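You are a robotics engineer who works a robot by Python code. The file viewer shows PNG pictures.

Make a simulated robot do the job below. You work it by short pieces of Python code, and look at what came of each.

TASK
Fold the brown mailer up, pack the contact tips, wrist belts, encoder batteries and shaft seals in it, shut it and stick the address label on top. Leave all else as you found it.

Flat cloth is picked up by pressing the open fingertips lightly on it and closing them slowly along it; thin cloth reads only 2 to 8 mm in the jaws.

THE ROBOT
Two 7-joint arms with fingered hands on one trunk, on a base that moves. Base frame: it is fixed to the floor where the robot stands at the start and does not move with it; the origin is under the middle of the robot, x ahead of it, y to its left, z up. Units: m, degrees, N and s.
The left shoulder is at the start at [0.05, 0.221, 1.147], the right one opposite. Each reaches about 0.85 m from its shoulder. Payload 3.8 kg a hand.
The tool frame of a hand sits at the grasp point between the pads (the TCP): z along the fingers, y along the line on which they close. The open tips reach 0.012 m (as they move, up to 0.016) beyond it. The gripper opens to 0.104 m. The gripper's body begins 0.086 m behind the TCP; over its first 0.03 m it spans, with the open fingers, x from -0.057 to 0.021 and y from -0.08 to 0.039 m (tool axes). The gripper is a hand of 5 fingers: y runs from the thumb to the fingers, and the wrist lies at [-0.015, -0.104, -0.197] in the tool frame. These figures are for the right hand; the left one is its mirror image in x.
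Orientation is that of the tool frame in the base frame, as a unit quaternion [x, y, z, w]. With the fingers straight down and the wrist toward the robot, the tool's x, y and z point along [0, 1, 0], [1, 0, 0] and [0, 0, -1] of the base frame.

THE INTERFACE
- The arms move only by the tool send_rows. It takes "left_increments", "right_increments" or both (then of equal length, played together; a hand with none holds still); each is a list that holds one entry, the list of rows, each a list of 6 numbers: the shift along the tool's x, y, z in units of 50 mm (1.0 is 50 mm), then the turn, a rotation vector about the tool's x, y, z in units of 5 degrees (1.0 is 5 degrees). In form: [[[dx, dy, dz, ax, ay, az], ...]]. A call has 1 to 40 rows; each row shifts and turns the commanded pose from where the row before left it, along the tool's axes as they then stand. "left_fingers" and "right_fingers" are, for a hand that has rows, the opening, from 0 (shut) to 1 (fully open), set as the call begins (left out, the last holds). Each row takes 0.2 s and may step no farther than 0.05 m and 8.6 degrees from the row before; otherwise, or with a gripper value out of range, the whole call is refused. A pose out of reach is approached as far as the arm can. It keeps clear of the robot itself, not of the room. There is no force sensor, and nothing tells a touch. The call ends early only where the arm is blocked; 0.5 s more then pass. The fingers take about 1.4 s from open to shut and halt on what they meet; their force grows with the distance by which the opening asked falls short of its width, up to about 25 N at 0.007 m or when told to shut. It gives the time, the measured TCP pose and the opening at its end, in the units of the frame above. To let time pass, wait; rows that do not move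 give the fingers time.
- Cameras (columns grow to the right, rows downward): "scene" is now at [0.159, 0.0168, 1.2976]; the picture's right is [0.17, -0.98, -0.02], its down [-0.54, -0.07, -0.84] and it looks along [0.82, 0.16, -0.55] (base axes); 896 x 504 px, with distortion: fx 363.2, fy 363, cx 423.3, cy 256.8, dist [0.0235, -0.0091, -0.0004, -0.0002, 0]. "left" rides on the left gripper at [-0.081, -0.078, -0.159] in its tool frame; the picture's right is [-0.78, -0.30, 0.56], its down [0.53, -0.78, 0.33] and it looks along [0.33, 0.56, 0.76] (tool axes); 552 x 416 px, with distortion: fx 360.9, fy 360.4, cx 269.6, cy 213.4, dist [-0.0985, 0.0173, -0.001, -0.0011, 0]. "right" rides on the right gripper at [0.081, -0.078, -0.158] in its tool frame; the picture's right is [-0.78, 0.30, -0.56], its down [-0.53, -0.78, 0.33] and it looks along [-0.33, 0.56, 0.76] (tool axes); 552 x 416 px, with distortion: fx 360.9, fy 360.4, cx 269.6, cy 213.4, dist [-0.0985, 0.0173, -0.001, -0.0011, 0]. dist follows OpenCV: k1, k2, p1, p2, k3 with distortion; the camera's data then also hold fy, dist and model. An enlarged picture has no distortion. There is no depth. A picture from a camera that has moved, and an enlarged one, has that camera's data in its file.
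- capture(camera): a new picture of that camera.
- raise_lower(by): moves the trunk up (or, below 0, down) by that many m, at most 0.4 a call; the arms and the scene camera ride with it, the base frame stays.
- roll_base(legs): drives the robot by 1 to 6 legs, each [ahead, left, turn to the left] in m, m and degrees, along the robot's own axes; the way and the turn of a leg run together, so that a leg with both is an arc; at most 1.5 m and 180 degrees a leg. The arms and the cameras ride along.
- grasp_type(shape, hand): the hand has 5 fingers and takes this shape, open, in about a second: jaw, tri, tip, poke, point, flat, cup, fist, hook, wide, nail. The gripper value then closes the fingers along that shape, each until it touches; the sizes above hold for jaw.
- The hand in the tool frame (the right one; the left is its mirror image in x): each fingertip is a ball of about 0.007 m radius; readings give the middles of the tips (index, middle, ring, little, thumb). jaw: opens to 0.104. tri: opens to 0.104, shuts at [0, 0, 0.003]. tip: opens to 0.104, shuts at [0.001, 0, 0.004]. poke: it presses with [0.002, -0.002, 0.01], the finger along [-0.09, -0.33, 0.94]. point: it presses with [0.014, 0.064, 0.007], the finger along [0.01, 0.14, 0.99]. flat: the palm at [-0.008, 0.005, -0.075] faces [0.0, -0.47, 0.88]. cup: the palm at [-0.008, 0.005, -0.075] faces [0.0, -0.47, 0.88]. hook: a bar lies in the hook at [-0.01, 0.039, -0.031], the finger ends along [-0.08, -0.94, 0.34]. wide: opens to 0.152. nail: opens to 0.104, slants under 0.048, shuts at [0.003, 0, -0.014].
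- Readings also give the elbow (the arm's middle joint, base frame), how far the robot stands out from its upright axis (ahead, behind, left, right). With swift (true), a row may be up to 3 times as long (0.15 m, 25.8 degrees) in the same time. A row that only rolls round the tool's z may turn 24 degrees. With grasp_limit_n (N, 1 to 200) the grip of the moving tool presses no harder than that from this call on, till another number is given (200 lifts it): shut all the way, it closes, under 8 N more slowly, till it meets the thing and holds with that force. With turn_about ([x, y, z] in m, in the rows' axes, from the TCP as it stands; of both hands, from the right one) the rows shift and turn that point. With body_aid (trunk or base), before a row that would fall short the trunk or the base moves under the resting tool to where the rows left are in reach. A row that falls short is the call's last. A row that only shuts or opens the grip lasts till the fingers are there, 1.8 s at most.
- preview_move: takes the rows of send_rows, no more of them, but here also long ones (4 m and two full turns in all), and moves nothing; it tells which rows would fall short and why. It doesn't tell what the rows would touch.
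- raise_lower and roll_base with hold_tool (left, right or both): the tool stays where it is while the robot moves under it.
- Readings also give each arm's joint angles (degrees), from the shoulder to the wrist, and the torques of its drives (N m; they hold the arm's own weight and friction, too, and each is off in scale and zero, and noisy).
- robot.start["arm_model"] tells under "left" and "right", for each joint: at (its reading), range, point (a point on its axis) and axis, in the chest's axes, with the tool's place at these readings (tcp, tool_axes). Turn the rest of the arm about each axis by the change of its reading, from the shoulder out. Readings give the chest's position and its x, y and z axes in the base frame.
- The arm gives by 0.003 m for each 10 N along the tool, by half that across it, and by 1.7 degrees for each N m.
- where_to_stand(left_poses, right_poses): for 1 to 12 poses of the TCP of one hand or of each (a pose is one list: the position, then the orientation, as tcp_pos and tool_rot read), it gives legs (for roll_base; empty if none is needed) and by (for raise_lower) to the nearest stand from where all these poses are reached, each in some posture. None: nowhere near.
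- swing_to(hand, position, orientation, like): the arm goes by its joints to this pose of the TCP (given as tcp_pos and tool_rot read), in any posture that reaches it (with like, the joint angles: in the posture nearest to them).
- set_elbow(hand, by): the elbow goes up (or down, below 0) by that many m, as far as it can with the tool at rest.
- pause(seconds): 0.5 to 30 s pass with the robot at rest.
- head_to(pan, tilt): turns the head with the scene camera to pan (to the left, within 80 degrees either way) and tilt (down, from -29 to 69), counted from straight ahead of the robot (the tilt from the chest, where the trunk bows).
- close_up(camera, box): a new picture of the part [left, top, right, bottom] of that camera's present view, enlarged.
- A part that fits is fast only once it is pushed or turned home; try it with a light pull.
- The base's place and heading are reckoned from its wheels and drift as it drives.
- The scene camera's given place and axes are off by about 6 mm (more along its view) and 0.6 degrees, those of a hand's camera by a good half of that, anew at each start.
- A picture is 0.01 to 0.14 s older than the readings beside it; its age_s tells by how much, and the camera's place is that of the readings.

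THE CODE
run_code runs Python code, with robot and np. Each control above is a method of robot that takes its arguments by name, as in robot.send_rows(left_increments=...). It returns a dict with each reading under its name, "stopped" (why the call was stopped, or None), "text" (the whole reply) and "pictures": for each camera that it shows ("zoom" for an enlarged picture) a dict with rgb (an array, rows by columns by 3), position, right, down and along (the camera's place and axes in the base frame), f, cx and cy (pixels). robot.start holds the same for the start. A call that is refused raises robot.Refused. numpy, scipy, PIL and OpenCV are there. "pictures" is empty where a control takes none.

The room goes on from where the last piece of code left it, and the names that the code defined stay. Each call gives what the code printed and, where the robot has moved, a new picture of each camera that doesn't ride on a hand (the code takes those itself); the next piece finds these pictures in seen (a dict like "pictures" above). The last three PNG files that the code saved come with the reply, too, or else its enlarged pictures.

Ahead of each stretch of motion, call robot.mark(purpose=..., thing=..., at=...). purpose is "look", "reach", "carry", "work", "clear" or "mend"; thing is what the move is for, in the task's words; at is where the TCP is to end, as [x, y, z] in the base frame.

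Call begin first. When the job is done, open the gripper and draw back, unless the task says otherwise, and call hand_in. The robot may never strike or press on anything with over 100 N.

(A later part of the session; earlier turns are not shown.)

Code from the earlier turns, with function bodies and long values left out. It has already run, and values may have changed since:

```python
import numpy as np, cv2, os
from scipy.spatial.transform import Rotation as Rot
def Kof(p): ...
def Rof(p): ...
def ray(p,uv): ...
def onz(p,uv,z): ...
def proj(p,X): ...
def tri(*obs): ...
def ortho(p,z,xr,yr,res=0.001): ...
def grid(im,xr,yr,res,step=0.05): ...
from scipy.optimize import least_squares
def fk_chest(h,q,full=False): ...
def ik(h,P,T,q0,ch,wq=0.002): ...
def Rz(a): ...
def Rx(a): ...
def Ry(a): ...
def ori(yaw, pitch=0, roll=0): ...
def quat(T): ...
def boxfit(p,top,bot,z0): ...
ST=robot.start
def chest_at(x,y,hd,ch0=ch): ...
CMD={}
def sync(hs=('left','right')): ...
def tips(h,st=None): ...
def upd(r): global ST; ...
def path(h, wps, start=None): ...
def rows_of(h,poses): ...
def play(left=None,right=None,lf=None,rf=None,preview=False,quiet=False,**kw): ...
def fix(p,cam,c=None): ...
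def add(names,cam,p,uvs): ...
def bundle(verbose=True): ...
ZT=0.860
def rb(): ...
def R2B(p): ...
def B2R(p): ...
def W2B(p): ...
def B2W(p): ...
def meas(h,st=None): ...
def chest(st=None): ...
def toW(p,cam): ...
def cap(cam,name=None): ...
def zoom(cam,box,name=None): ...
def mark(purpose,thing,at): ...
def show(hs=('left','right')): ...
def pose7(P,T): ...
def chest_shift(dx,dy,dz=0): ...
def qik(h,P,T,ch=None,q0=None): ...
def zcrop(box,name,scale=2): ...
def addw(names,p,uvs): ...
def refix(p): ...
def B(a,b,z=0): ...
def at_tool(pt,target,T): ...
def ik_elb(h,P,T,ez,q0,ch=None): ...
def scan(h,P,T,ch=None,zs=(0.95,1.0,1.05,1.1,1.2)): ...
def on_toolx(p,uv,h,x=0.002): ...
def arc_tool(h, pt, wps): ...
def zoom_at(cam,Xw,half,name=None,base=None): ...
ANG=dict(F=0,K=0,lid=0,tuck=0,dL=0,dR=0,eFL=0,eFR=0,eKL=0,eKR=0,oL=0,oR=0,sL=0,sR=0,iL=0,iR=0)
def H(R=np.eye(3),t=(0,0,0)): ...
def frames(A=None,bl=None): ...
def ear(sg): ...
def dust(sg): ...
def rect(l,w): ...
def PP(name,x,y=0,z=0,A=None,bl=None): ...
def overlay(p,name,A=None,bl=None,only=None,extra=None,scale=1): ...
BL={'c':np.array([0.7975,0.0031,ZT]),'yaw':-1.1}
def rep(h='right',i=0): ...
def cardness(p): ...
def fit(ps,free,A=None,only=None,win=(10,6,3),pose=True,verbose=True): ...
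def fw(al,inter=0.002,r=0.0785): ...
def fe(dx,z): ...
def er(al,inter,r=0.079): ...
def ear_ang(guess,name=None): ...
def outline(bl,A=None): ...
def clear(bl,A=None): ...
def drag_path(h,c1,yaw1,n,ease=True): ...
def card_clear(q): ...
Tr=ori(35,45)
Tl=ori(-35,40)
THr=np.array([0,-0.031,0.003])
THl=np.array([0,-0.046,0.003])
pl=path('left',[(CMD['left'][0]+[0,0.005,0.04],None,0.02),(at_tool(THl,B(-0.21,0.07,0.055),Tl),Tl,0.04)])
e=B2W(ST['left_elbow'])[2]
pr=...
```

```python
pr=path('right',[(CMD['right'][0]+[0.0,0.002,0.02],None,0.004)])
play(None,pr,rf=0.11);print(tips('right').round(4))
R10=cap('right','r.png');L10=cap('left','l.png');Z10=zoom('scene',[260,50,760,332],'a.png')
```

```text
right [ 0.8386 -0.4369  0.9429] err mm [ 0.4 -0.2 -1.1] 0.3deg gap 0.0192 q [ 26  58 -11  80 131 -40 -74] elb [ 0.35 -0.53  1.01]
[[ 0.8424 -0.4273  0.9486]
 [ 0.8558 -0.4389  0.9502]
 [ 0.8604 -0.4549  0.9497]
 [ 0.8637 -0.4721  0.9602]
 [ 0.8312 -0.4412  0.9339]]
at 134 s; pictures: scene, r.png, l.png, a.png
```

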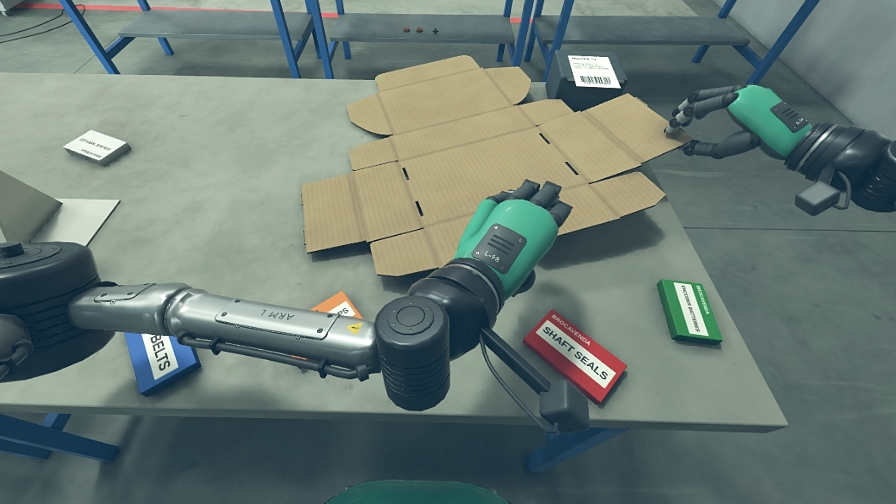

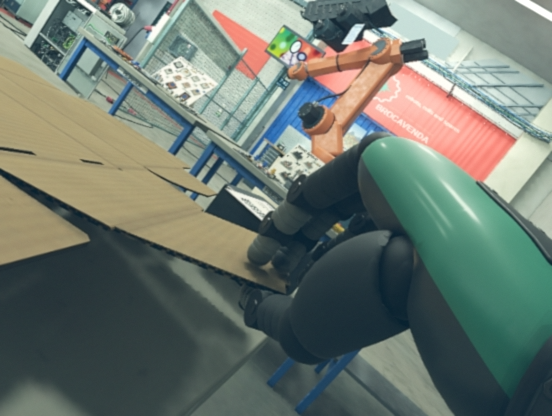

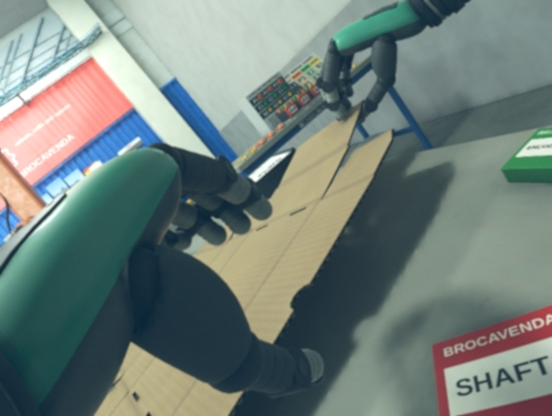

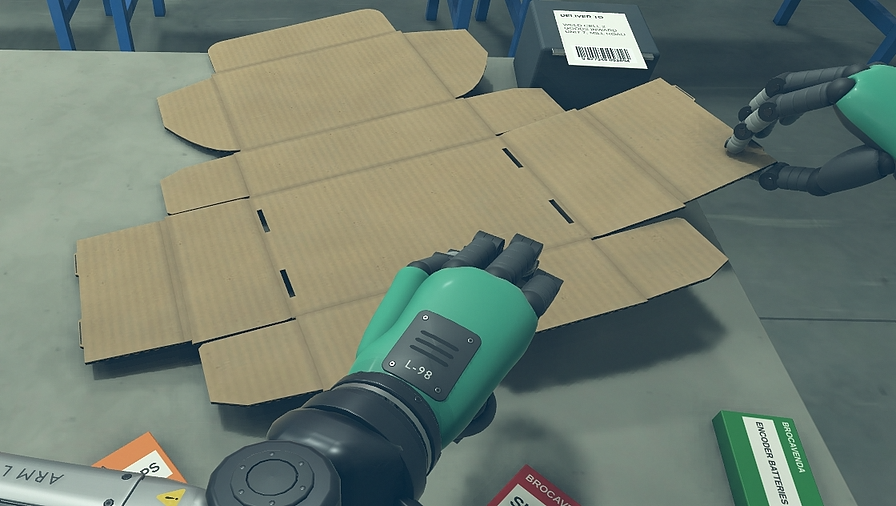

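```python
_frames0=frames
def frames(A=None,bl=None):
    bl=bl or BL;f=_frames0(A,{'c':np.zeros(3),'yaw':0})
    M=H(Rz(bl['yaw'])@Ry(bl.get('pitch',0))@Rx(bl.get('roll',0)),bl['c'])
    return {k:M@v for k,v in f.items()}
def fitpts(obs,free,six=False,pose=True,prior=0.02):
    # obs: (picture, panel, x, y, (u,v)[,z])
    x0=np.r_[BL['c']*1000,BL['yaw'],BL.get('pitch',0),BL.get('roll',0),[ANG[k] for k in free]]
    def un(x): return {**ANG,**dict(zip(free,x[6:]))},{'c':x[:3]/1000,'yaw':x[3],'pitch':x[4],'roll':x[5]}
    w=np.r_[[0.02 if pose else 50]*2,0.02 if six else 50,0.02 if pose else 50,[0.02 if six else 50]*2,[prior]*len(free)]
    def f(x):
        F=frames(*un(x));r=[proj(o[0],(F[o[1]]@[o[2],o[3],o[5] if len(o)>5 else 0.0015,1])[:3])-np.array(o[4]) for o in obs]
        return np.r_[np.concatenate(r),(x-x0)*w]
    s=least_squares(f,x0,loss='soft_l1',f_scale=2);A,bl=un(s.x);ANG.update(A);BL.update(bl)
    print('c',bl['c'].round(4),'ypr',s.x[3:6].round(1),{k:round(float(A[k]),1) for k in free},'res',np.linalg.norm(s.fun[:2*len(obs)].reshape(-1,2),axis=1).round(1))
obs=[(Z10,'base',-0.0447,0.1218,(287,283)),(Z10,'base',0.0447,0.1218,(264,221)),(Z10,'base',-0.0447,-0.1218,(561,211)),(Z10,'base',0.0447,-0.1218,(513,158)),
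(Z10,'iL',0.0767,0.0785,(85,362)),(Z10,'iL',0.0767,-0.0785,(76,240)),(Z10,'iR',0.0767,0.0785,(660,78)),(Z10,'iR',0.0767,-0.0785,(778,161)),
(Z10,'eFL',0.079,0.061,(203,384)),(Z10,'eFL',0.055,0.0726,(211,403)),(Z10,'eFR',0.079,-0.061,(728,261)),(Z10,'eFR',0.055,-0.0726,(711,276)),(Z10,'F',0.0785,0.1257,(647,299)),
(L10,'eFR',0.079,-0.061,(392,129)),(L10,'base',-0.0447,-0.1218,(297,212)),(L10,'F',0.0785,0.011,(310,283)),(L10,'F',0.0785,-0.011,(294,310)),(L10,'F',0.0785,0.1257,(343,227))]
obs=[o for o in obs if o[4]!=(203,384)]
fitpts(obs,['F','oR','iR','oL','eFR'],six=True,prior=0.3)
overlay(Z10,'a.png');overlay(L10,'l.png')
for b in (0.08,0.04,0.0,-0.04): print(b,PP('F',0.0785,-b,-0.0015).round(4))
print(tips('left').round(3))
```

```text
c [ 0.8143 -0.1599  0.8878] ypr [15.6  4.9 -5.7] {'F': -0.2, 'oR': 7.0, 'iR': 2.5, 'oL': 1.8, 'eFR': -0.3} res [ 0.1  0.6  0.7  0.9  0.6  1.9  0.7  0.5 34.4  1.1  2.4  1.7  0.9  0.7
  2.   2.2 60.7]
0.08 [ 0.6358 -0.127   0.8937]
0.04 [ 0.6469 -0.1652  0.8976]
0.0 [ 0.6579 -0.2035  0.9016]
-0.04 [ 0.6689 -0.2417  0.9056]
[[ 0.642 -0.217  0.971]
 [ 0.651 -0.202  0.971]
 [ 0.66  -0.188  0.974]
 [ 0.662 -0.171  0.986]
 [ 0.587 -0.172  0.913]]
at 134 s; pictures: a.png, l.png
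```

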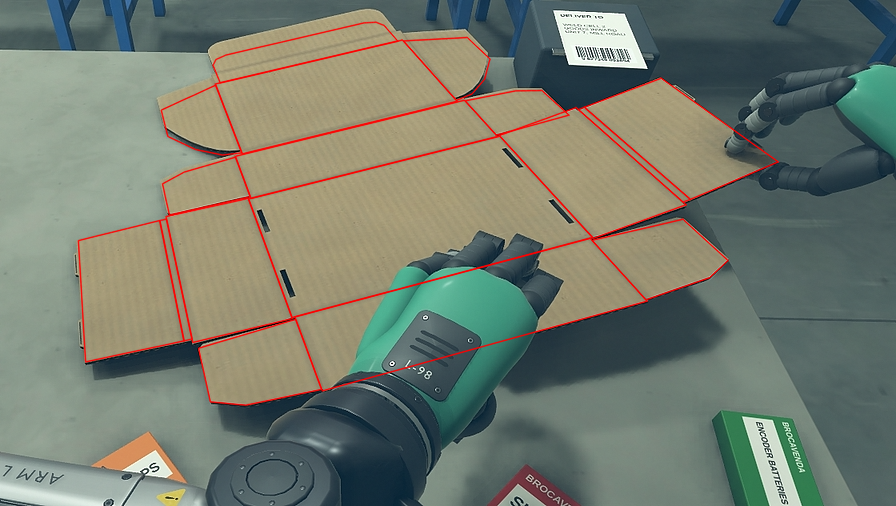

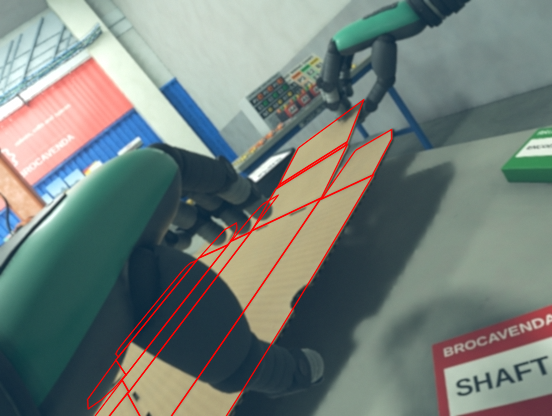

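```python
THl=np.array(ST['left_fingertips'][4]);Tl=ori(-24,42)
n=Rz(15.6)@[1,0,0];E=np.array([0.644,-0.155,0])
mark('reach','front wall of the mailer',at_tool(THl,E+0.015*n+[0,0,0.870],Tl))
pl=arc_tool('left',THl,[(E-0.03*n+[0,0,0.876],Tl,0.014),(E+0.016*n+[0,0,0.871],None,0.012)])
play(pl,None);rep('left',4)
L10=cap('left','l.png')
THr=np.array(ST['right_fingertips'][4])
pr=arc_tool('right',THr,[((0.828,-0.447,0.885),None,0.012)])
play(None,pr);rep('right',4)
L11=cap('left','b.png');Z10=zoom('scene',[260,50,760,332],'a.png')
```

```text
left [ 0.69   -0.164   0.9027] err mm [ 1.  -0.7 -1.5] 0.2deg gap 0.0763 q [ 62  26 -90 119 -23 -69  84] elb [0.5  0.26 0.99]
[-0.0005 -0.0461  0.0032] [ 0.6603 -0.1514  0.8696] [9.53, -1.29, 5.93, 3.13, -1.16, 0.39, 0.12]
right [ 0.8367 -0.4435  0.8984] err mm [ 0.3 -1.2 -0.5] 0.2deg gap 0.0081 q [ 25  54 -10  74 132 -42 -82] elb [ 0.35 -0.52  0.99]
[ 0.     -0.0171  0.0028] [ 0.8284 -0.4494  0.8843] [11.29, 11.78, 7.28, 4.43, 1.03, 0.3, 0.07]
at 138 s; pictures: scene, l.png, b.png, a.png
```

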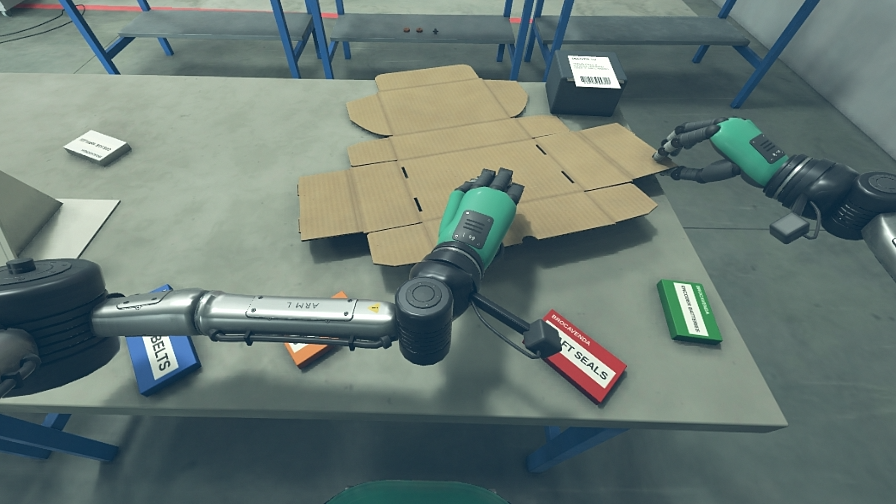

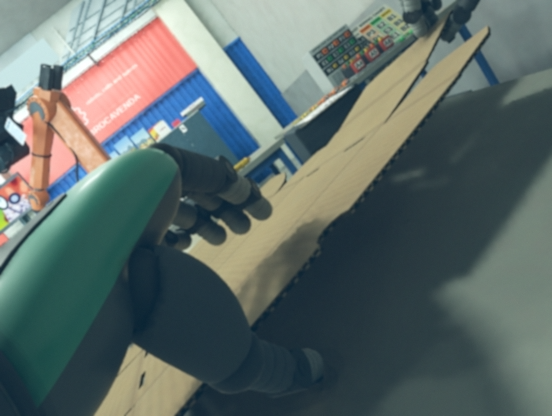

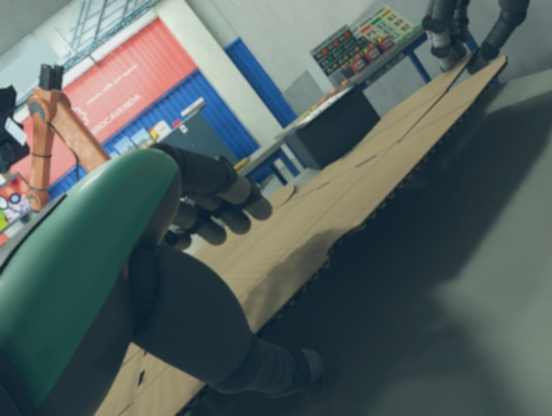

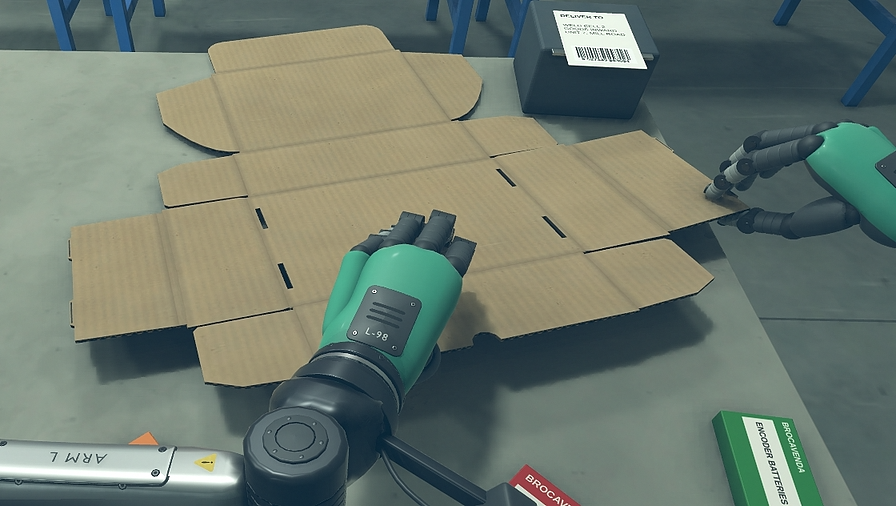

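```python
mark('clear','side panel of the mailer',(0.80,-0.47,0.93))
play(None,[CMD['right']]*2,rf=0.4,quiet=True)
pr=path('right',[(CMD['right'][0]+[-0.018,-0.03,0.0],None,0.012),(CMD['right'][0]+[-0.025,-0.03,0.045],ori(45,30),0.025),((0.83,-0.26,0.935),ori(60,0),0.04)])
play(None,pr,rf=0.55)
Z10=zoom('scene',[260,50,760,332],'a.png');L11=cap('left','b.png')
```

```text
right [ 0.831  -0.2616  0.9359] err mm [ 1.  -1.6  0.9] 0.3deg gap 0.056 q [ 71  41 -49  75  86 -75 -37] elb [ 0.49 -0.46  1.06]
at 143 s; pictures: scene, a.png, b.png
```

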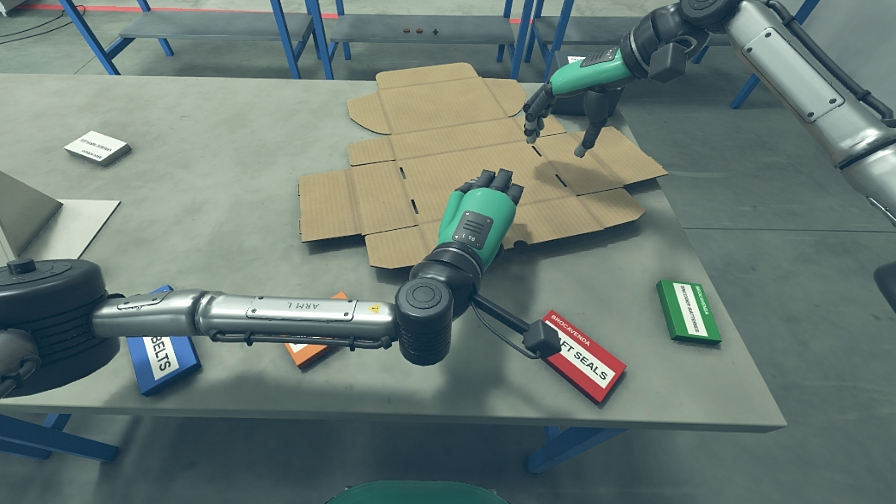

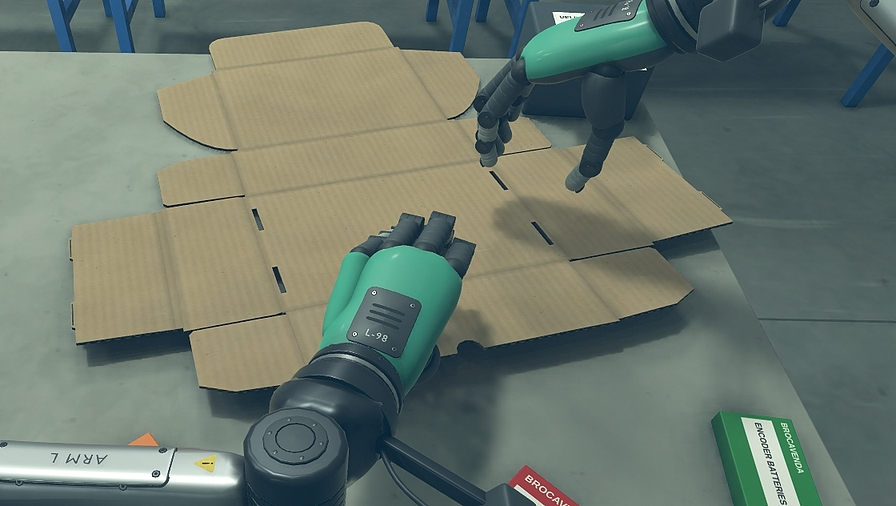

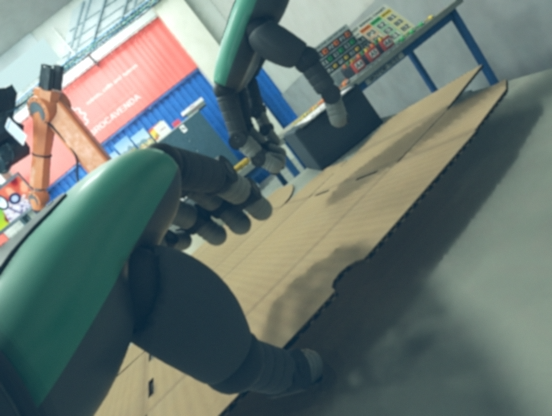

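```python
ANG.update(oR=0,iR=0,oL=0,eFR=0,F=0)
obs=[(Z10,'base',-0.0447,0.1218,(279,279)),(Z10,'base',0.0447,0.1218,(258,219)),(Z10,'base',-0.0447,-0.1218,(542,233)),(Z10,'base',0.0447,-0.1218,(499,180)),
(Z10,'iL',0.0767,0.0785,(76,343)),(Z10,'iL',0.0767,-0.0785,(72,226)),(Z10,'iR',0.0767,0.0785,(634,137)),(Z10,'iR',0.0767,-0.0785,(733,222)),
(Z10,'eFR',0.079,-0.061,(694,289)),(Z10,'eFR',0.055,-0.0726,(680,302)),(Z10,'F',0.0785,-0.1257,(619,320)),
(L11,'eFR',0.079,-0.061,(508,81)),(L11,'iR',0.0767,-0.0785,(480,68))]
obs[10]=(Z10,'F',0.0785,0.1257,(619,320))
fitpts(obs,['F','oR','oL'],six=True,prior=0.3)
BL.update(pitch=0,roll=0);BL['c'][2]=ZT;ANG.update(oR=0,oL=0,F=0)
Tr=ori(70);Pr=B(0.015,-0.042,0.0125)
mark('work','base of the mailer',Pr)
pr=path('right',[(Pr+[0,0,0.035],Tr,0.03),(Pr+[0,0,0.004],None,0.008),(Pr+[0,0,-0.008],None,0.004)])
play(None,pr,rf=0.75);print(tips('right')[[0,1,4]].round(4),ST['right_joint torques'])
Z10=zoom('scene',[260,50,760,332]);ANG['F']=18;fit(Z10,['F'],win=(8,5,3));overlay(Z10,'a.png');L11=cap('left');overlay(L11,'b.png')
```

```text
c [ 0.8237 -0.1548  0.87  ] ypr [15.2  5.   0.2] {'F': 0.1, 'oR': 1.3, 'oL': 0.2} res [0.8 0.4 0.2 0.9 0.9 0.5 1.9 0.9 0.2 3.4 1.  2.3 3.5]
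right [ 0.8502 -0.1912  0.8743] err mm [1.  0.2 9.8] 0.6deg gap 0.0781 q [ 72  28 -53  61  86 -72 -50] elb [ 0.52 -0.4   1.05]
[[ 0.8598 -0.1462  0.8698]
 [ 0.8758 -0.1529  0.8713]
 [ 0.8337 -0.2367  0.8709]] [9.08, 0.54, 1.23, 1.15, -0.52, -0.52, -0.07]
fit c [ 0.8275 -0.1529] yaw 15.00 {'F': 11.5} n 218 med 0.57
at 146 s; pictures: scene, a.png, b.png
```

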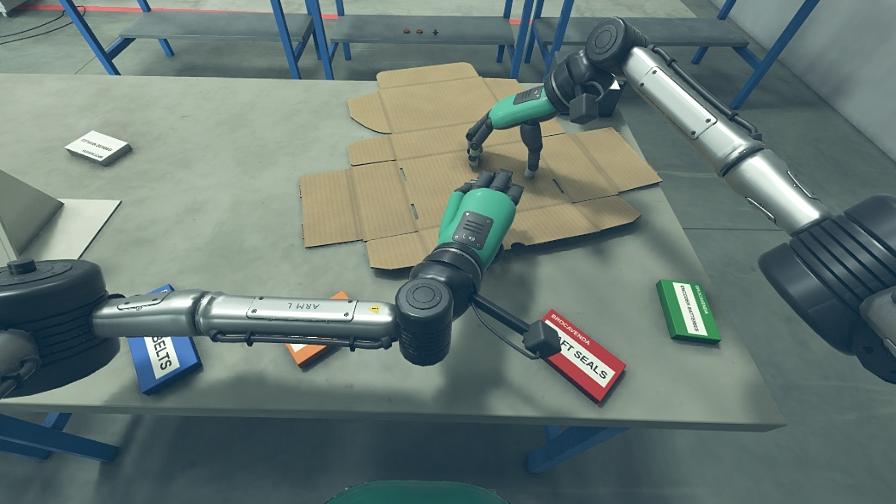

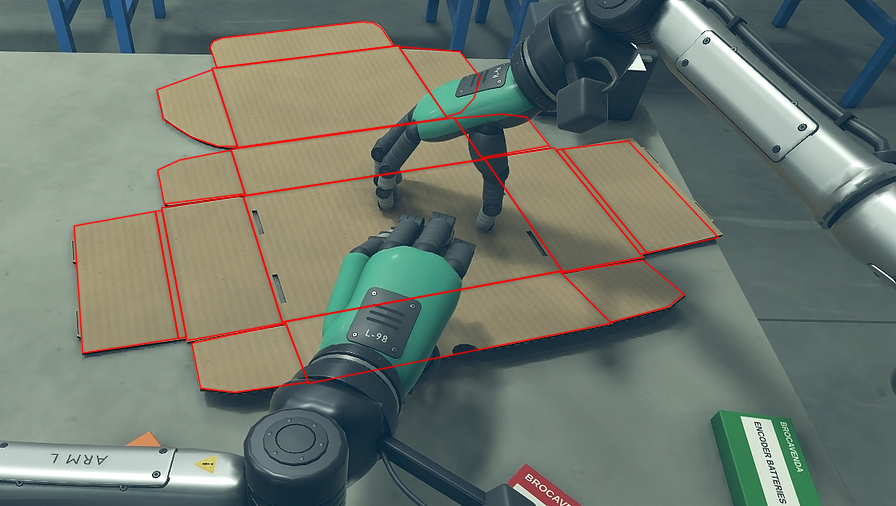

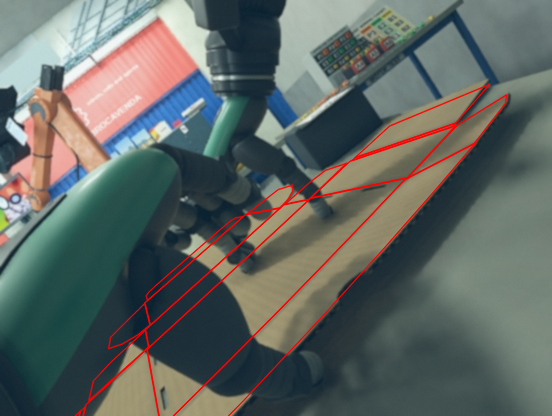

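```python
def inpanel(name,Xw,A=None): return (np.linalg.inv(frames(A)[name])@np.r_[Xw,1])[:3]
mark('work','front wall of the mailer',PP('F',0.064,-0.045,-0.0095,{'F':110}))
play(path('left',[(CMD['left'][0]+Rz(15)@[0.003,0,-0.004],None,0.0013)]),None,lf=0.36)
THl=np.array(ST['left_fingertips'][4]);t=tips('left')[4];print(THl,t)
als=np.arange(0,60,0.5);al0=als[np.argmin([abs(inpanel('F',t,{'F':a})[2]+0.0095) for a in als])];loc=inpanel('F',t,{'F':al0});print(al0,loc)
def wall_arc(h,pt,name,key,a0,a1,loc0,loc1,T0,T1,step=6):
    n=int(np.ceil(abs(a1-a0)/step));out=[];rv=Rot.from_matrix(T0.T@T1).as_rotvec()
    for i in range(1,n+1):
        s=i/n;T=T0@Rot.from_rotvec(rv*s).as_matrix();l=np.array(loc0)+(np.array(loc1)-np.array(loc0))*min(1,2.5*s)
        out.append((at_tool(pt,PP(name,*l,A={key:a0+(a1-a0)*s}),T),T))
    return out
loc1=(0.062,loc[1],-0.0095)
pl=wall_arc('left',THl,'F','F',al0,75,loc,loc1,CMD['left'][1],ori(-15,26))
play(pl,None);show(['right'])
ANG['F']=75;Z10=zoom('scene',[260,50,760,332]);fit(Z10,['F'],win=(8,5,3));overlay(Z10,'a.png');L11=cap('left');overlay(L11,'b.png')
```

```text
left [ 0.6874 -0.1627  0.8994] err mm [-4.5 -0.1 -0.8] 0.3deg gap 0.047 q [ 62  27 -90 119 -24 -69  84] elb [0.49 0.27 0.99]
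[-0.0023 -0.0334  0.003 ] [ 0.66551985 -0.15559235  0.87486875]
18.0 [ 0.07327021 -0.03928323 -0.0097502 ]
left [ 0.7373 -0.1484  0.934 ] err mm [-2.4  0.1 -2.3] 0.3deg gap 0.0367 q [ 70  21 -78 112   6 -79  72] elb [0.53 0.23 1.02]
right [ 0.8502 -0.1902  0.8747] err mm [ 1.   1.2 10.2] 0.6deg gap 0.0785 q [ 72  28 -54  61  86 -72 -49] elb [ 0.51 -0.4   1.05]
fit c [ 0.8305 -0.1533] yaw 14.42 {'F': 72.6} n 190 med 0.51
at 150 s; pictures: scene, a.png, b.png
```

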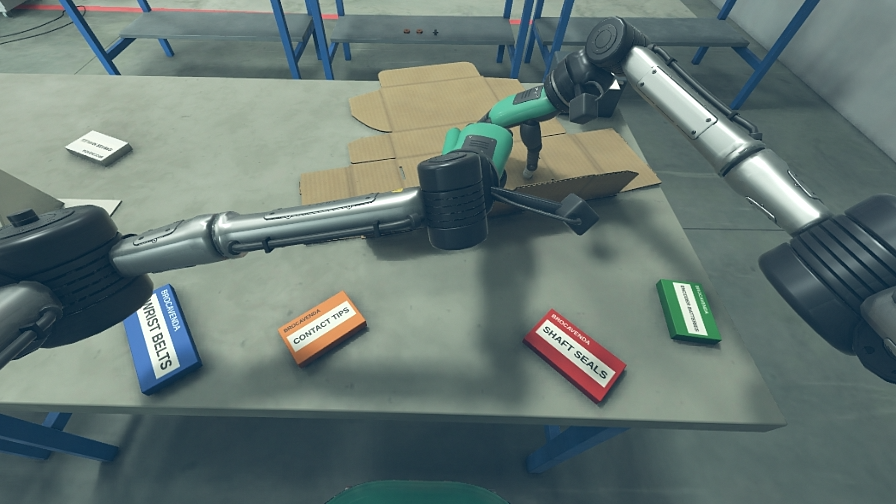

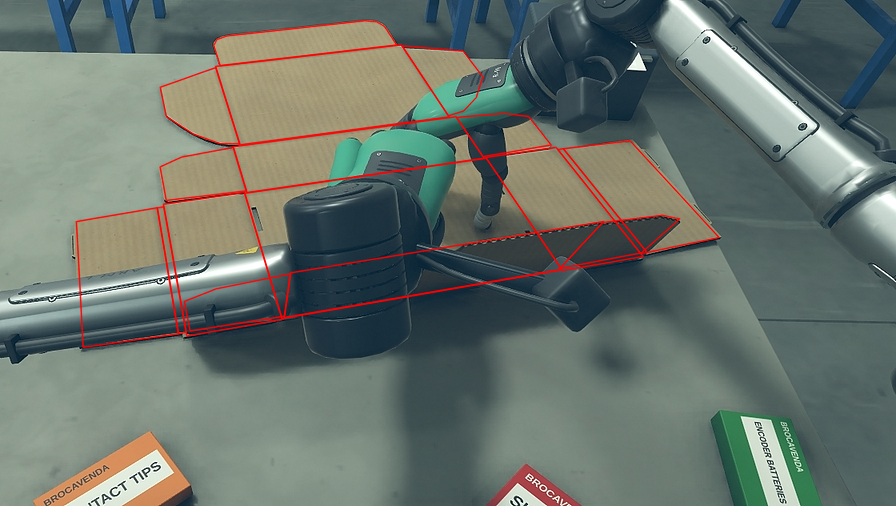

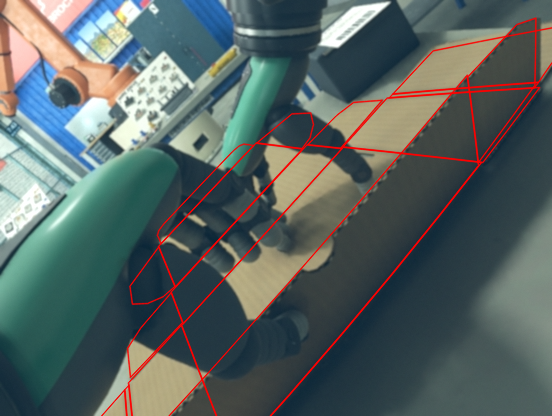

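```python
THl=np.array(ST['left_fingertips'][4]);loc=inpanel('F',CMD['left'][0]+CMD['left'][1]@THl);print(loc)
loc1=(0.062,loc[1],-0.008)
pl=wall_arc('left',THl,'F','F',ANG['F'],115,loc,loc1,CMD['left'][1],ori(-12,18))
play(pl,None);show(['right'])
ANG['F']=113;Z10=zoom('scene',[260,50,760,332]);fit(Z10,['F'],win=(8,5,3));overlay(Z10,'a.png')
pl=wall_arc('left',THl,'F','F',115,78,loc1,loc1,CMD['left'][1],ori(-12,18),step=9)
play(pl,None)
Z11=zoom('scene',[260,50,760,332],'b.png');L11=cap('left','c.png')
```

```text
[ 0.06406405 -0.03811394 -0.00184969]
left [ 0.7771 -0.1392  0.9328] err mm [-3.2 -1.4  0.7] 0.3deg gap 0.0366 q [ 73  18 -74 101  18 -78  67] elb [0.54 0.22 1.03]
right [ 0.8501 -0.1906  0.8743] err mm [1.  0.8 9.8] 0.8deg gap 0.0728 q [ 71  28 -53  61  86 -72 -50] elb [ 0.52 -0.4   1.04]
fit c [ 0.8311 -0.1525] yaw 14.21 {'F': 109.2} n 186 med 0.51
left [ 0.7424 -0.1466  0.9302] err mm [-0.1 -0.1 -1.3] 0.3deg gap 0.038 q [ 71  17 -75 107  16 -83  69] elb [0.53 0.22 1.02]
at 154 s; pictures: scene, a.png, b.png, c.png
```

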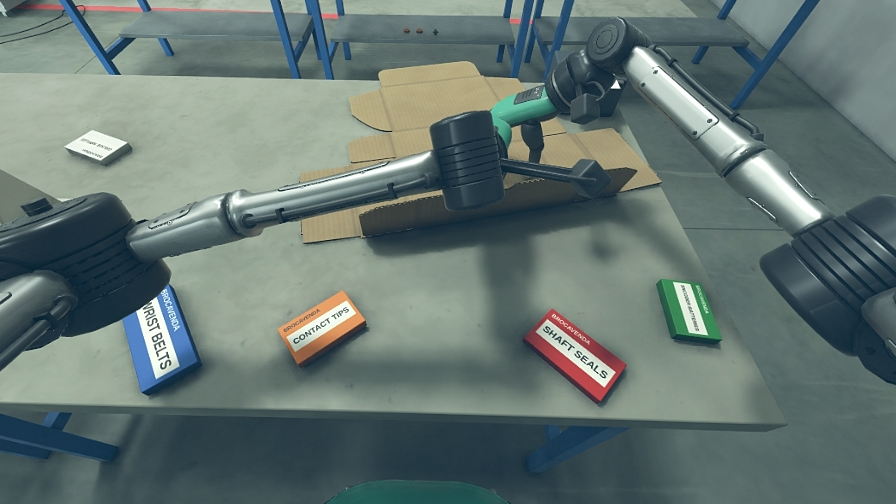

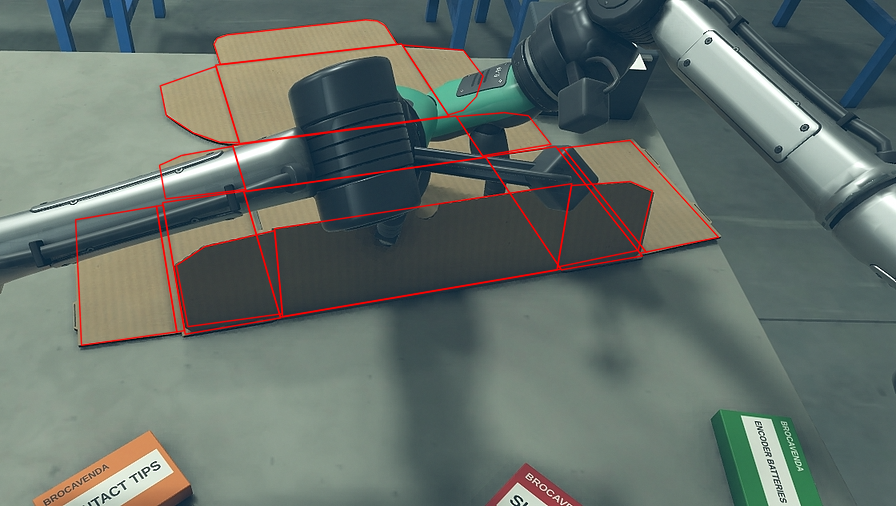

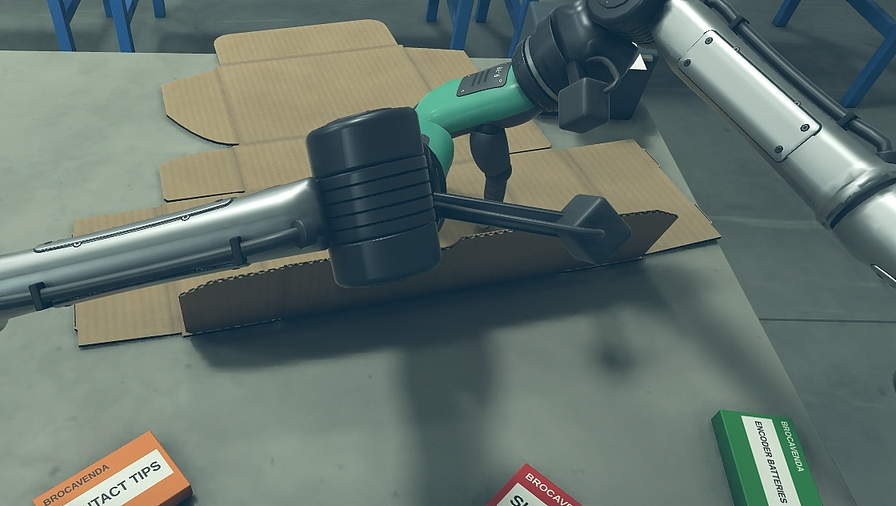

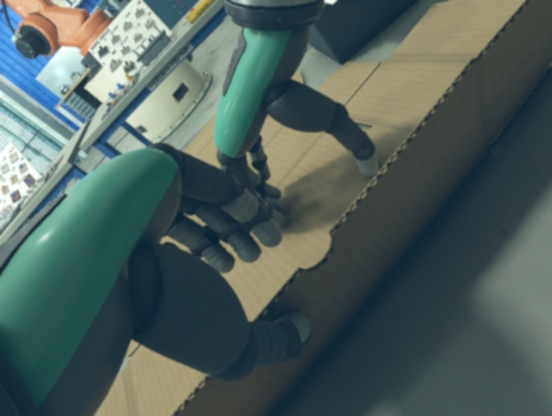

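```python
ANG['F']=77;fit(Z11,['F'],win=(8,5,3))
pl=wall_arc('left',THl,'F','F',78,58,loc1,loc1,CMD['left'][1],ori(-12,18),step=8)
play(pl,None)
Z11=zoom('scene',[260,50,760,332]);L11=cap('left','c.png');ANG['F']=68;fit(Z11,['F'],win=(14,8,5,3));overlay(Z11,'a.png');print(inpanel('F',tips('left')[4]))
```

```text
fit c [ 0.831  -0.1526] yaw 14.22 {'F': 76.7} n 210 med 0.51
left [ 0.7257 -0.1519  0.9195] err mm [ 1.7 -0.5 -1.4] 0.2deg gap 0.0379 q [ 71  17 -77 109  14 -85  72] elb [0.53 0.22 1.02]
fit c [ 0.8311 -0.1525] yaw 14.22 {'F': 70.5} n 199 med 0.50
[ 0.05736158 -0.03609896 -0.02136088]
at 155 s; pictures: scene, c.png, a.png
```

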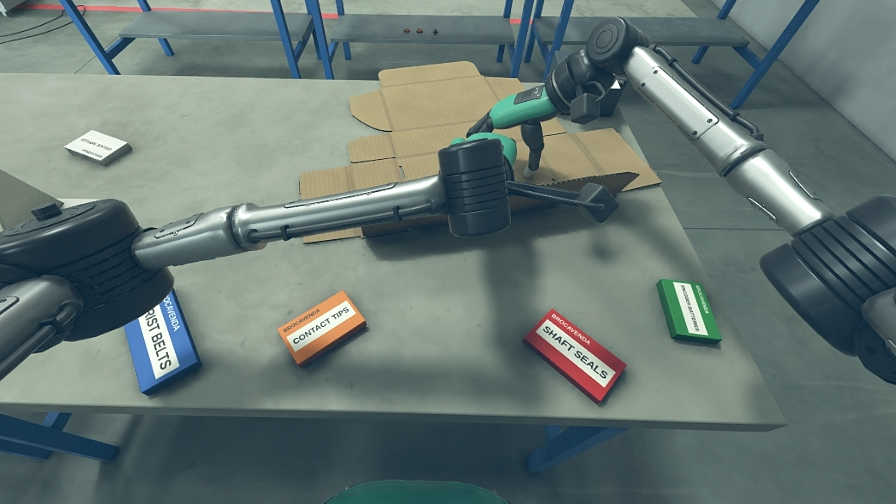

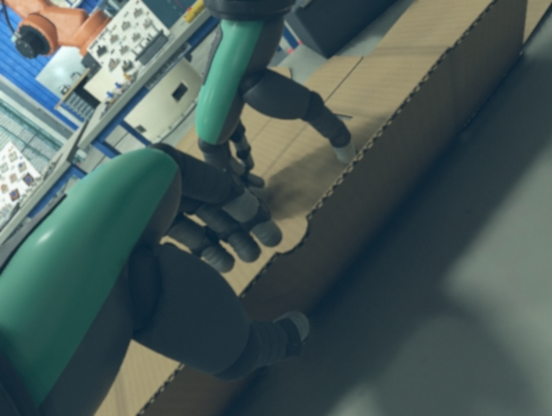

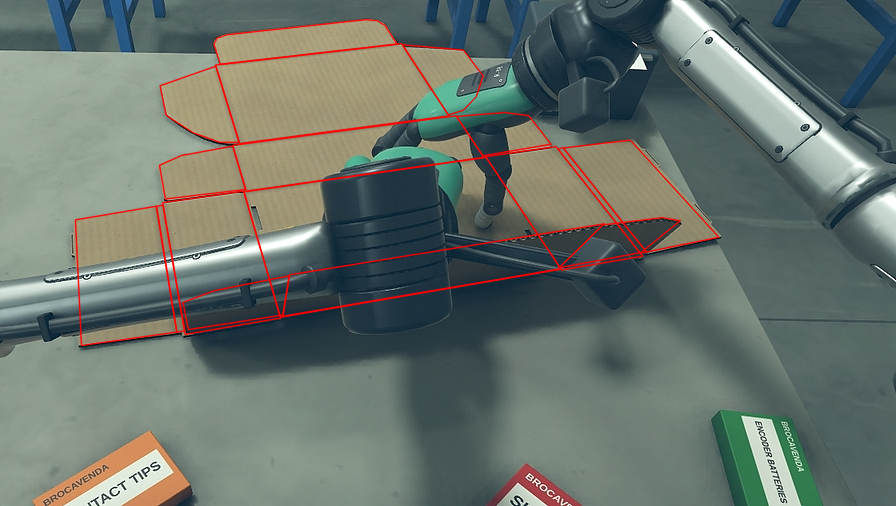

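```python
mark('work','front wall of the mailer',PP('F',0.062,-0.065,-0.008,{'F':135}))
Tr=ori(90);Pr=B(0.035,-0.05,0.0125)
loc=inpanel('F',CMD['left'][0]+CMD['left'][1]@THl,{'F':58});loc1=(0.063,-0.062,-0.008)
pl=wall_arc('left',THl,'F','F',58,70,loc,loc1,CMD['left'][1],ori(-10,16),step=3)
play(pl,path('right',[(Pr+[0,0,-0.007],Tr,0.007,5)]))
pl=wall_arc('left',THl,'F','F',70,136,loc1,loc1,CMD['left'][1],ori(-8,12),step=7)
play(pl,None);show(['right'])
ANG['F']=130;Z10=zoom('scene',[260,50,760,332]);fit(Z10,['F'],win=(12,8,5,3));overlay(Z10,'a.png');L11=cap('left','c.png');R11=cap('right','b.png')
```

```text
left [ 0.7289 -0.1246  0.9278] err mm [-0.1  0.  -0.4] 0.1deg gap 0.0379 q [ 72  21 -75 112  17 -86  71] elb [0.53 0.23 1.02]
right [ 0.8743 -0.1919  0.8732] err mm [-2.9  0.5  7.7] 1.7deg gap 0.0727 q [ 88   7 -59  12  96 -84 -89] elb [ 0.56 -0.29  1.11]
left [ 0.7958 -0.1084  0.9191] err mm [-0.7 -1.3 -0.5] 0.2deg gap 0.0387 q [ 73  19 -71  97  24 -80  64] elb [0.53 0.23 1.03]
right [ 0.8746 -0.1918  0.8732] err mm [-2.6  0.5  7.7] 2.0deg gap 0.0727 q [ 88   6 -59  11  96 -84 -89] elb [ 0.56 -0.29  1.11]
fit c [ 0.8356 -0.1524] yaw 13.69 {'F': 128.0} n 128 med 0.91
at 159 s; pictures: scene, a.png, c.png, b.png
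```

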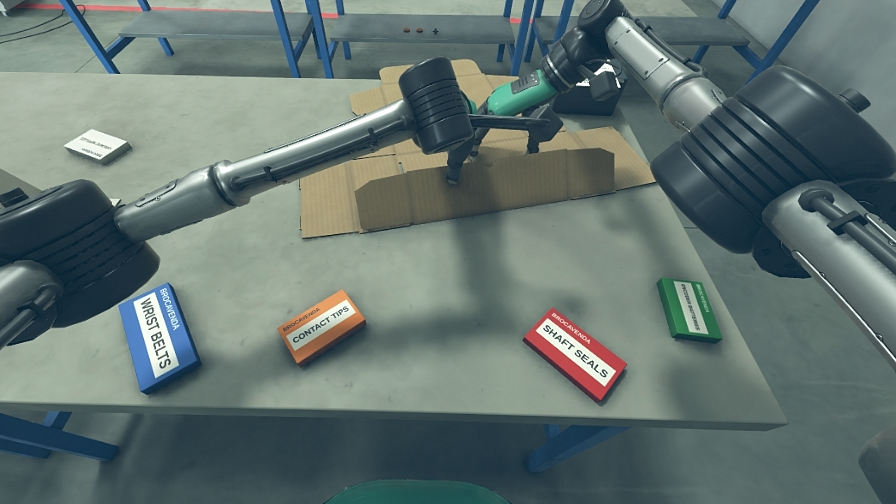

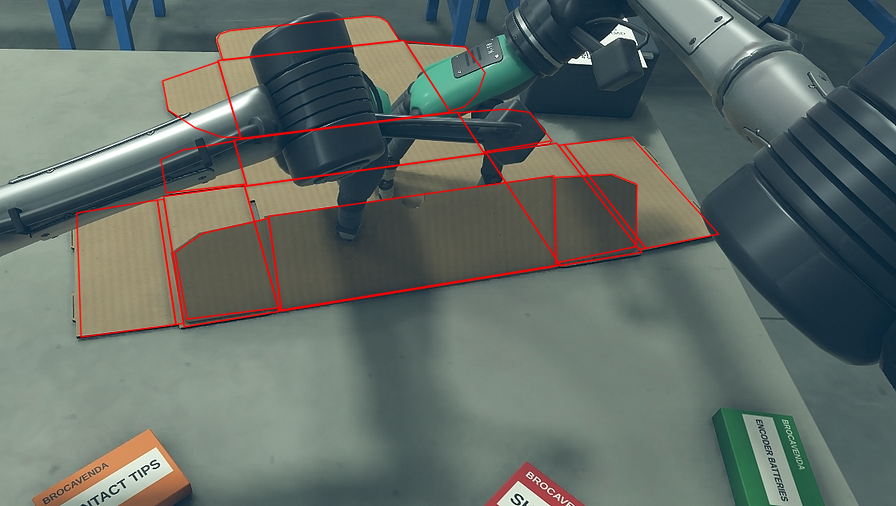

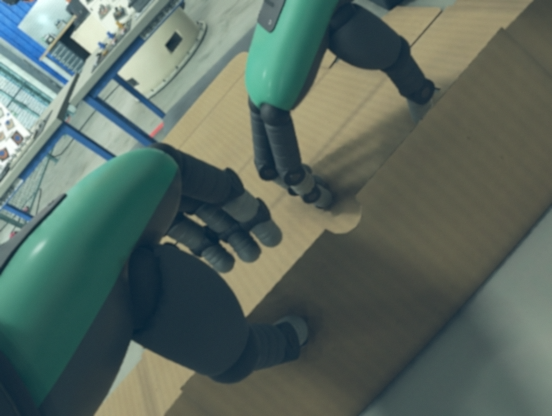

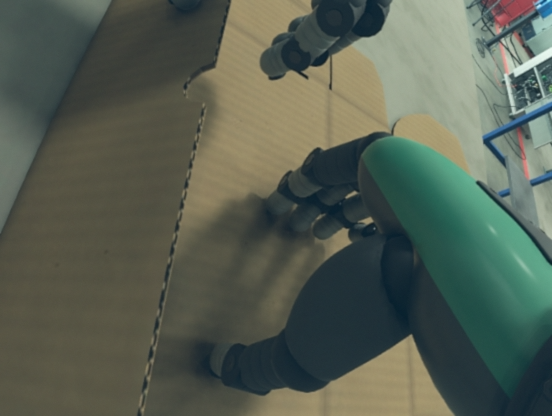

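```python
pl=wall_arc('left',THl,'F','F',132,76,loc1,loc1,CMD['left'][1],ori(-12,10),step=10)
play(pl,None)
Z11=zoom('scene',[260,50,760,332]);L11=cap('left','c.png');ANG['F']=85;fit(Z11,['F'],win=(14,8,5,3));overlay(Z11,'a.png');print(inpanel('F',tips('left')[4]),inpanel('F',tips('left')[0]))
```

```text
left [ 0.7409 -0.1235  0.9274] err mm [ 0.4 -0.5 -1. ] 0.1deg gap 0.0371 q [ 73  20 -72 107  26 -85  65] elb [0.53 0.23 1.03]
fit c [ 0.8356 -0.1512] yaw 13.57 {'F': 83.8} n 195 med 0.79
[ 0.06063271 -0.06029021 -0.01719247] [ 0.06383877 -0.03277947  0.02577985]
at 161 s; pictures: scene, c.png, a.png
```

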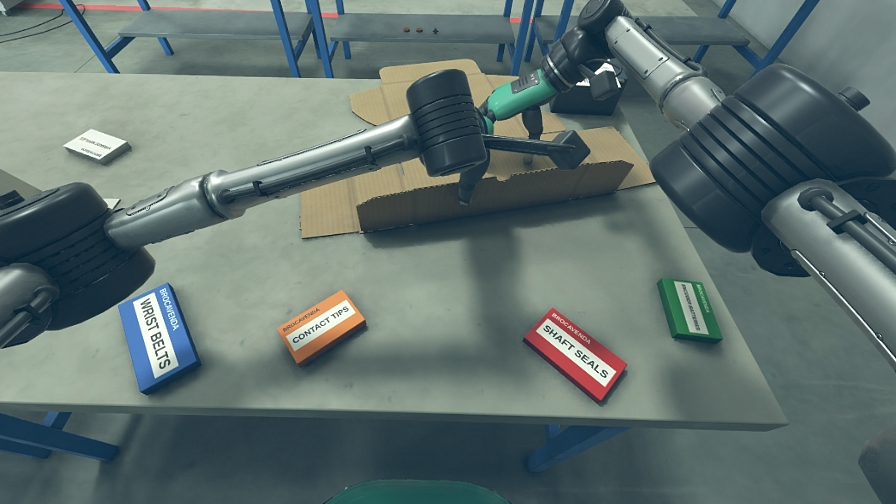

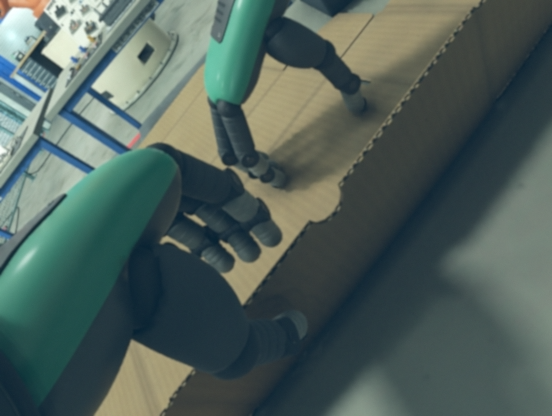

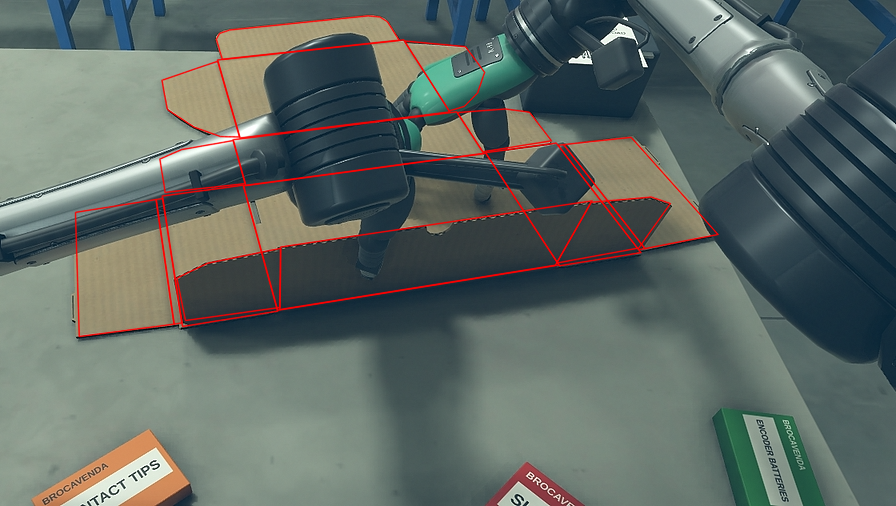

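```python
for yaw,pit in ((10,8),(5,15)):
    qik('left',PP('F',0.056,0.03,0),ori(yaw,pit))
BLt={'c':np.array([0.735,-0.06,ZT]),'yaw':-4}
print(clear(BLt))
qik('left',PP('F',0.056,0.03,0,bl=BLt)+[0,0,0.08],ori(-6,8))
IX=np.array([0.0138,0.0625,0.0]);q=np.array([50,45,-40,70,90,-50,-50.])
for al,yaw,pit in ((5,45,30),(30,50,30),(60,58,30),(90,65,28),(115,65,25),(135,60,20)):
    T=ori(yaw,pit);tp=PP('dR',0.04,0.075,-0.009,A={'K':al,'lid':al*0.1,'dR':8},bl=BLt);print(al,tp.round(3),end=' ');q=qik('right',at_tool(IX,tp,T),T,q0=q)
```

```text
left [ 0.755 -0.202  0.917] [ 76.  -6. -75.  79.  19. -98.  81.] err 0.000 0.0 elbow [0.54 0.1  1.04] wrist [ 0.62 -0.21  1.1 ]
left [ 0.755 -0.202  0.917] [ 74.  -2. -78.  85.  13. -95.  81.] err 0.000 0.0 elbow [0.54 0.12 1.03] wrist [ 0.6  -0.2   1.08]
{'disp': np.float64(0.045), 'tips': np.float64(0.055), 'seals': np.float64(0.056), 'batt': np.float64(0.028), 'belts': np.float64(0.084)}
left [ 0.643 -0.084  0.997] [  75.   22.  -66.  127.   33. -109.   74.] err 0.000 0.0 elbow [0.53 0.25 1.05] wrist [ 0.51 -0.05  1.18]
5 [ 0.963 -0.235  0.872] right [ 0.934 -0.283  0.841] [ 58.  28. -31.  46. 101. -49. -71.] err 0.000 0.0 elbow [ 0.48 -0.41  0.99] wrist [ 0.81 -0.43  0.96]
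30 [ 0.942 -0.234  0.94 ] right [ 0.918 -0.284  0.908] [ 60.  34. -31.  56. 101. -55. -63.] err 0.000 0.0 elbow [ 0.48 -0.43  1.01] wrist [ 0.81 -0.44  1.03]
60 [ 0.882 -0.23   0.998] right [ 0.865 -0.283  0.967] [ 57.  42. -29.  70. 105. -63. -58.] err 0.000 0.0 elbow [ 0.46 -0.47  1.02] wrist [ 0.78 -0.45  1.09]
90 [ 0.8   -0.224  1.016] right [ 0.789 -0.28   0.987] [ 50.  52. -26.  87. 110. -66. -54.] err 0.000 0.0 elbow [ 0.41 -0.5   1.02] wrist [ 0.72 -0.45  1.11]
115 [ 0.733 -0.219  0.996] right [ 0.721 -0.276  0.97 ] [ 35.  64. -20. 104. 114. -59. -51.] err 0.000 0.0 elbow [ 0.35 -0.54  1.04] wrist [ 0.66 -0.44  1.1 ]
135 [ 0.69  -0.216  0.96 ] right [ 0.672 -0.274  0.939] [ 21.  81. -19. 118. 117. -42. -46.] err 0.000 0.0 elbow [ 0.31 -0.57  1.1 ] wrist [ 0.6  -0.42  1.09]
at 161 s; pictures: none, as the robot has not moved
```

```python
Tl=ori(9,12);Pl=PP('F',0.058,0.028,0)-0.002*Tl[:,2]
mark('reach','front wall of the mailer',Pl)
pr=path('right',[(CMD['right'][0]+[-0.005,-0.005,0.035],None,0.02),(CMD['right'][0]+[-0.02,-0.07,0.10],ori(70,10),0.035),((0.84,-0.335,0.965),ori(45,28),0.03)])
pl=path('left',[(None,None),(None,None),(None,None),(PP('F',0.063,-0.04,0),ori(0,12),0.012),(Pl,Tl,0.014)])
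play(pl,pr)
print([inpanel('F',t).round(3) for t in tips('left')[[0,1,2,4]]])
play([CMD['left']]*4,None,lf=0.0,grasp_limit_n=15)
upd(robot.grasp_type(shape='point',hand='right'))
print([inpanel('F',t).round(3) for t in tips('left')[[0,1,2,4]]],ST['left_finger_gap'])
L11=cap('left','c.png')
```

```text
left [ 0.7523 -0.2005  0.9205] err mm [-1.3 -0.7 -0.6] 0.3deg gap 0.0374 q [ 77  -4 -79  84  18 -98  84] elb [0.54 0.11 1.05]
right [ 0.8347 -0.3348  0.9649] err mm [-5.3  0.2 -0.1] 1.6deg gap 0.0751 q [ 47  60 -31  90 104 -46 -41] elb [ 0.39 -0.53  1.04]
[array([0.058, 0.037, 0.023]), array([0.057, 0.02 , 0.024]), array([0.061, 0.002, 0.027]), array([ 0.053,  0.026, -0.028])]
left [ 0.7515 -0.1995  0.9201] err mm [-2.1  0.3 -1. ] 0.1deg gap 0.0 q [ 77  -4 -79  83  18 -98  84] elb [0.54 0.11 1.05]
[array([0.056, 0.032, 0.003]), array([0.055, 0.016, 0.002]), array([ 0.058, -0.001,  0.002]), array([ 0.056,  0.027, -0.011])] 0.0
at 168 s; pictures: scene, c.png
```

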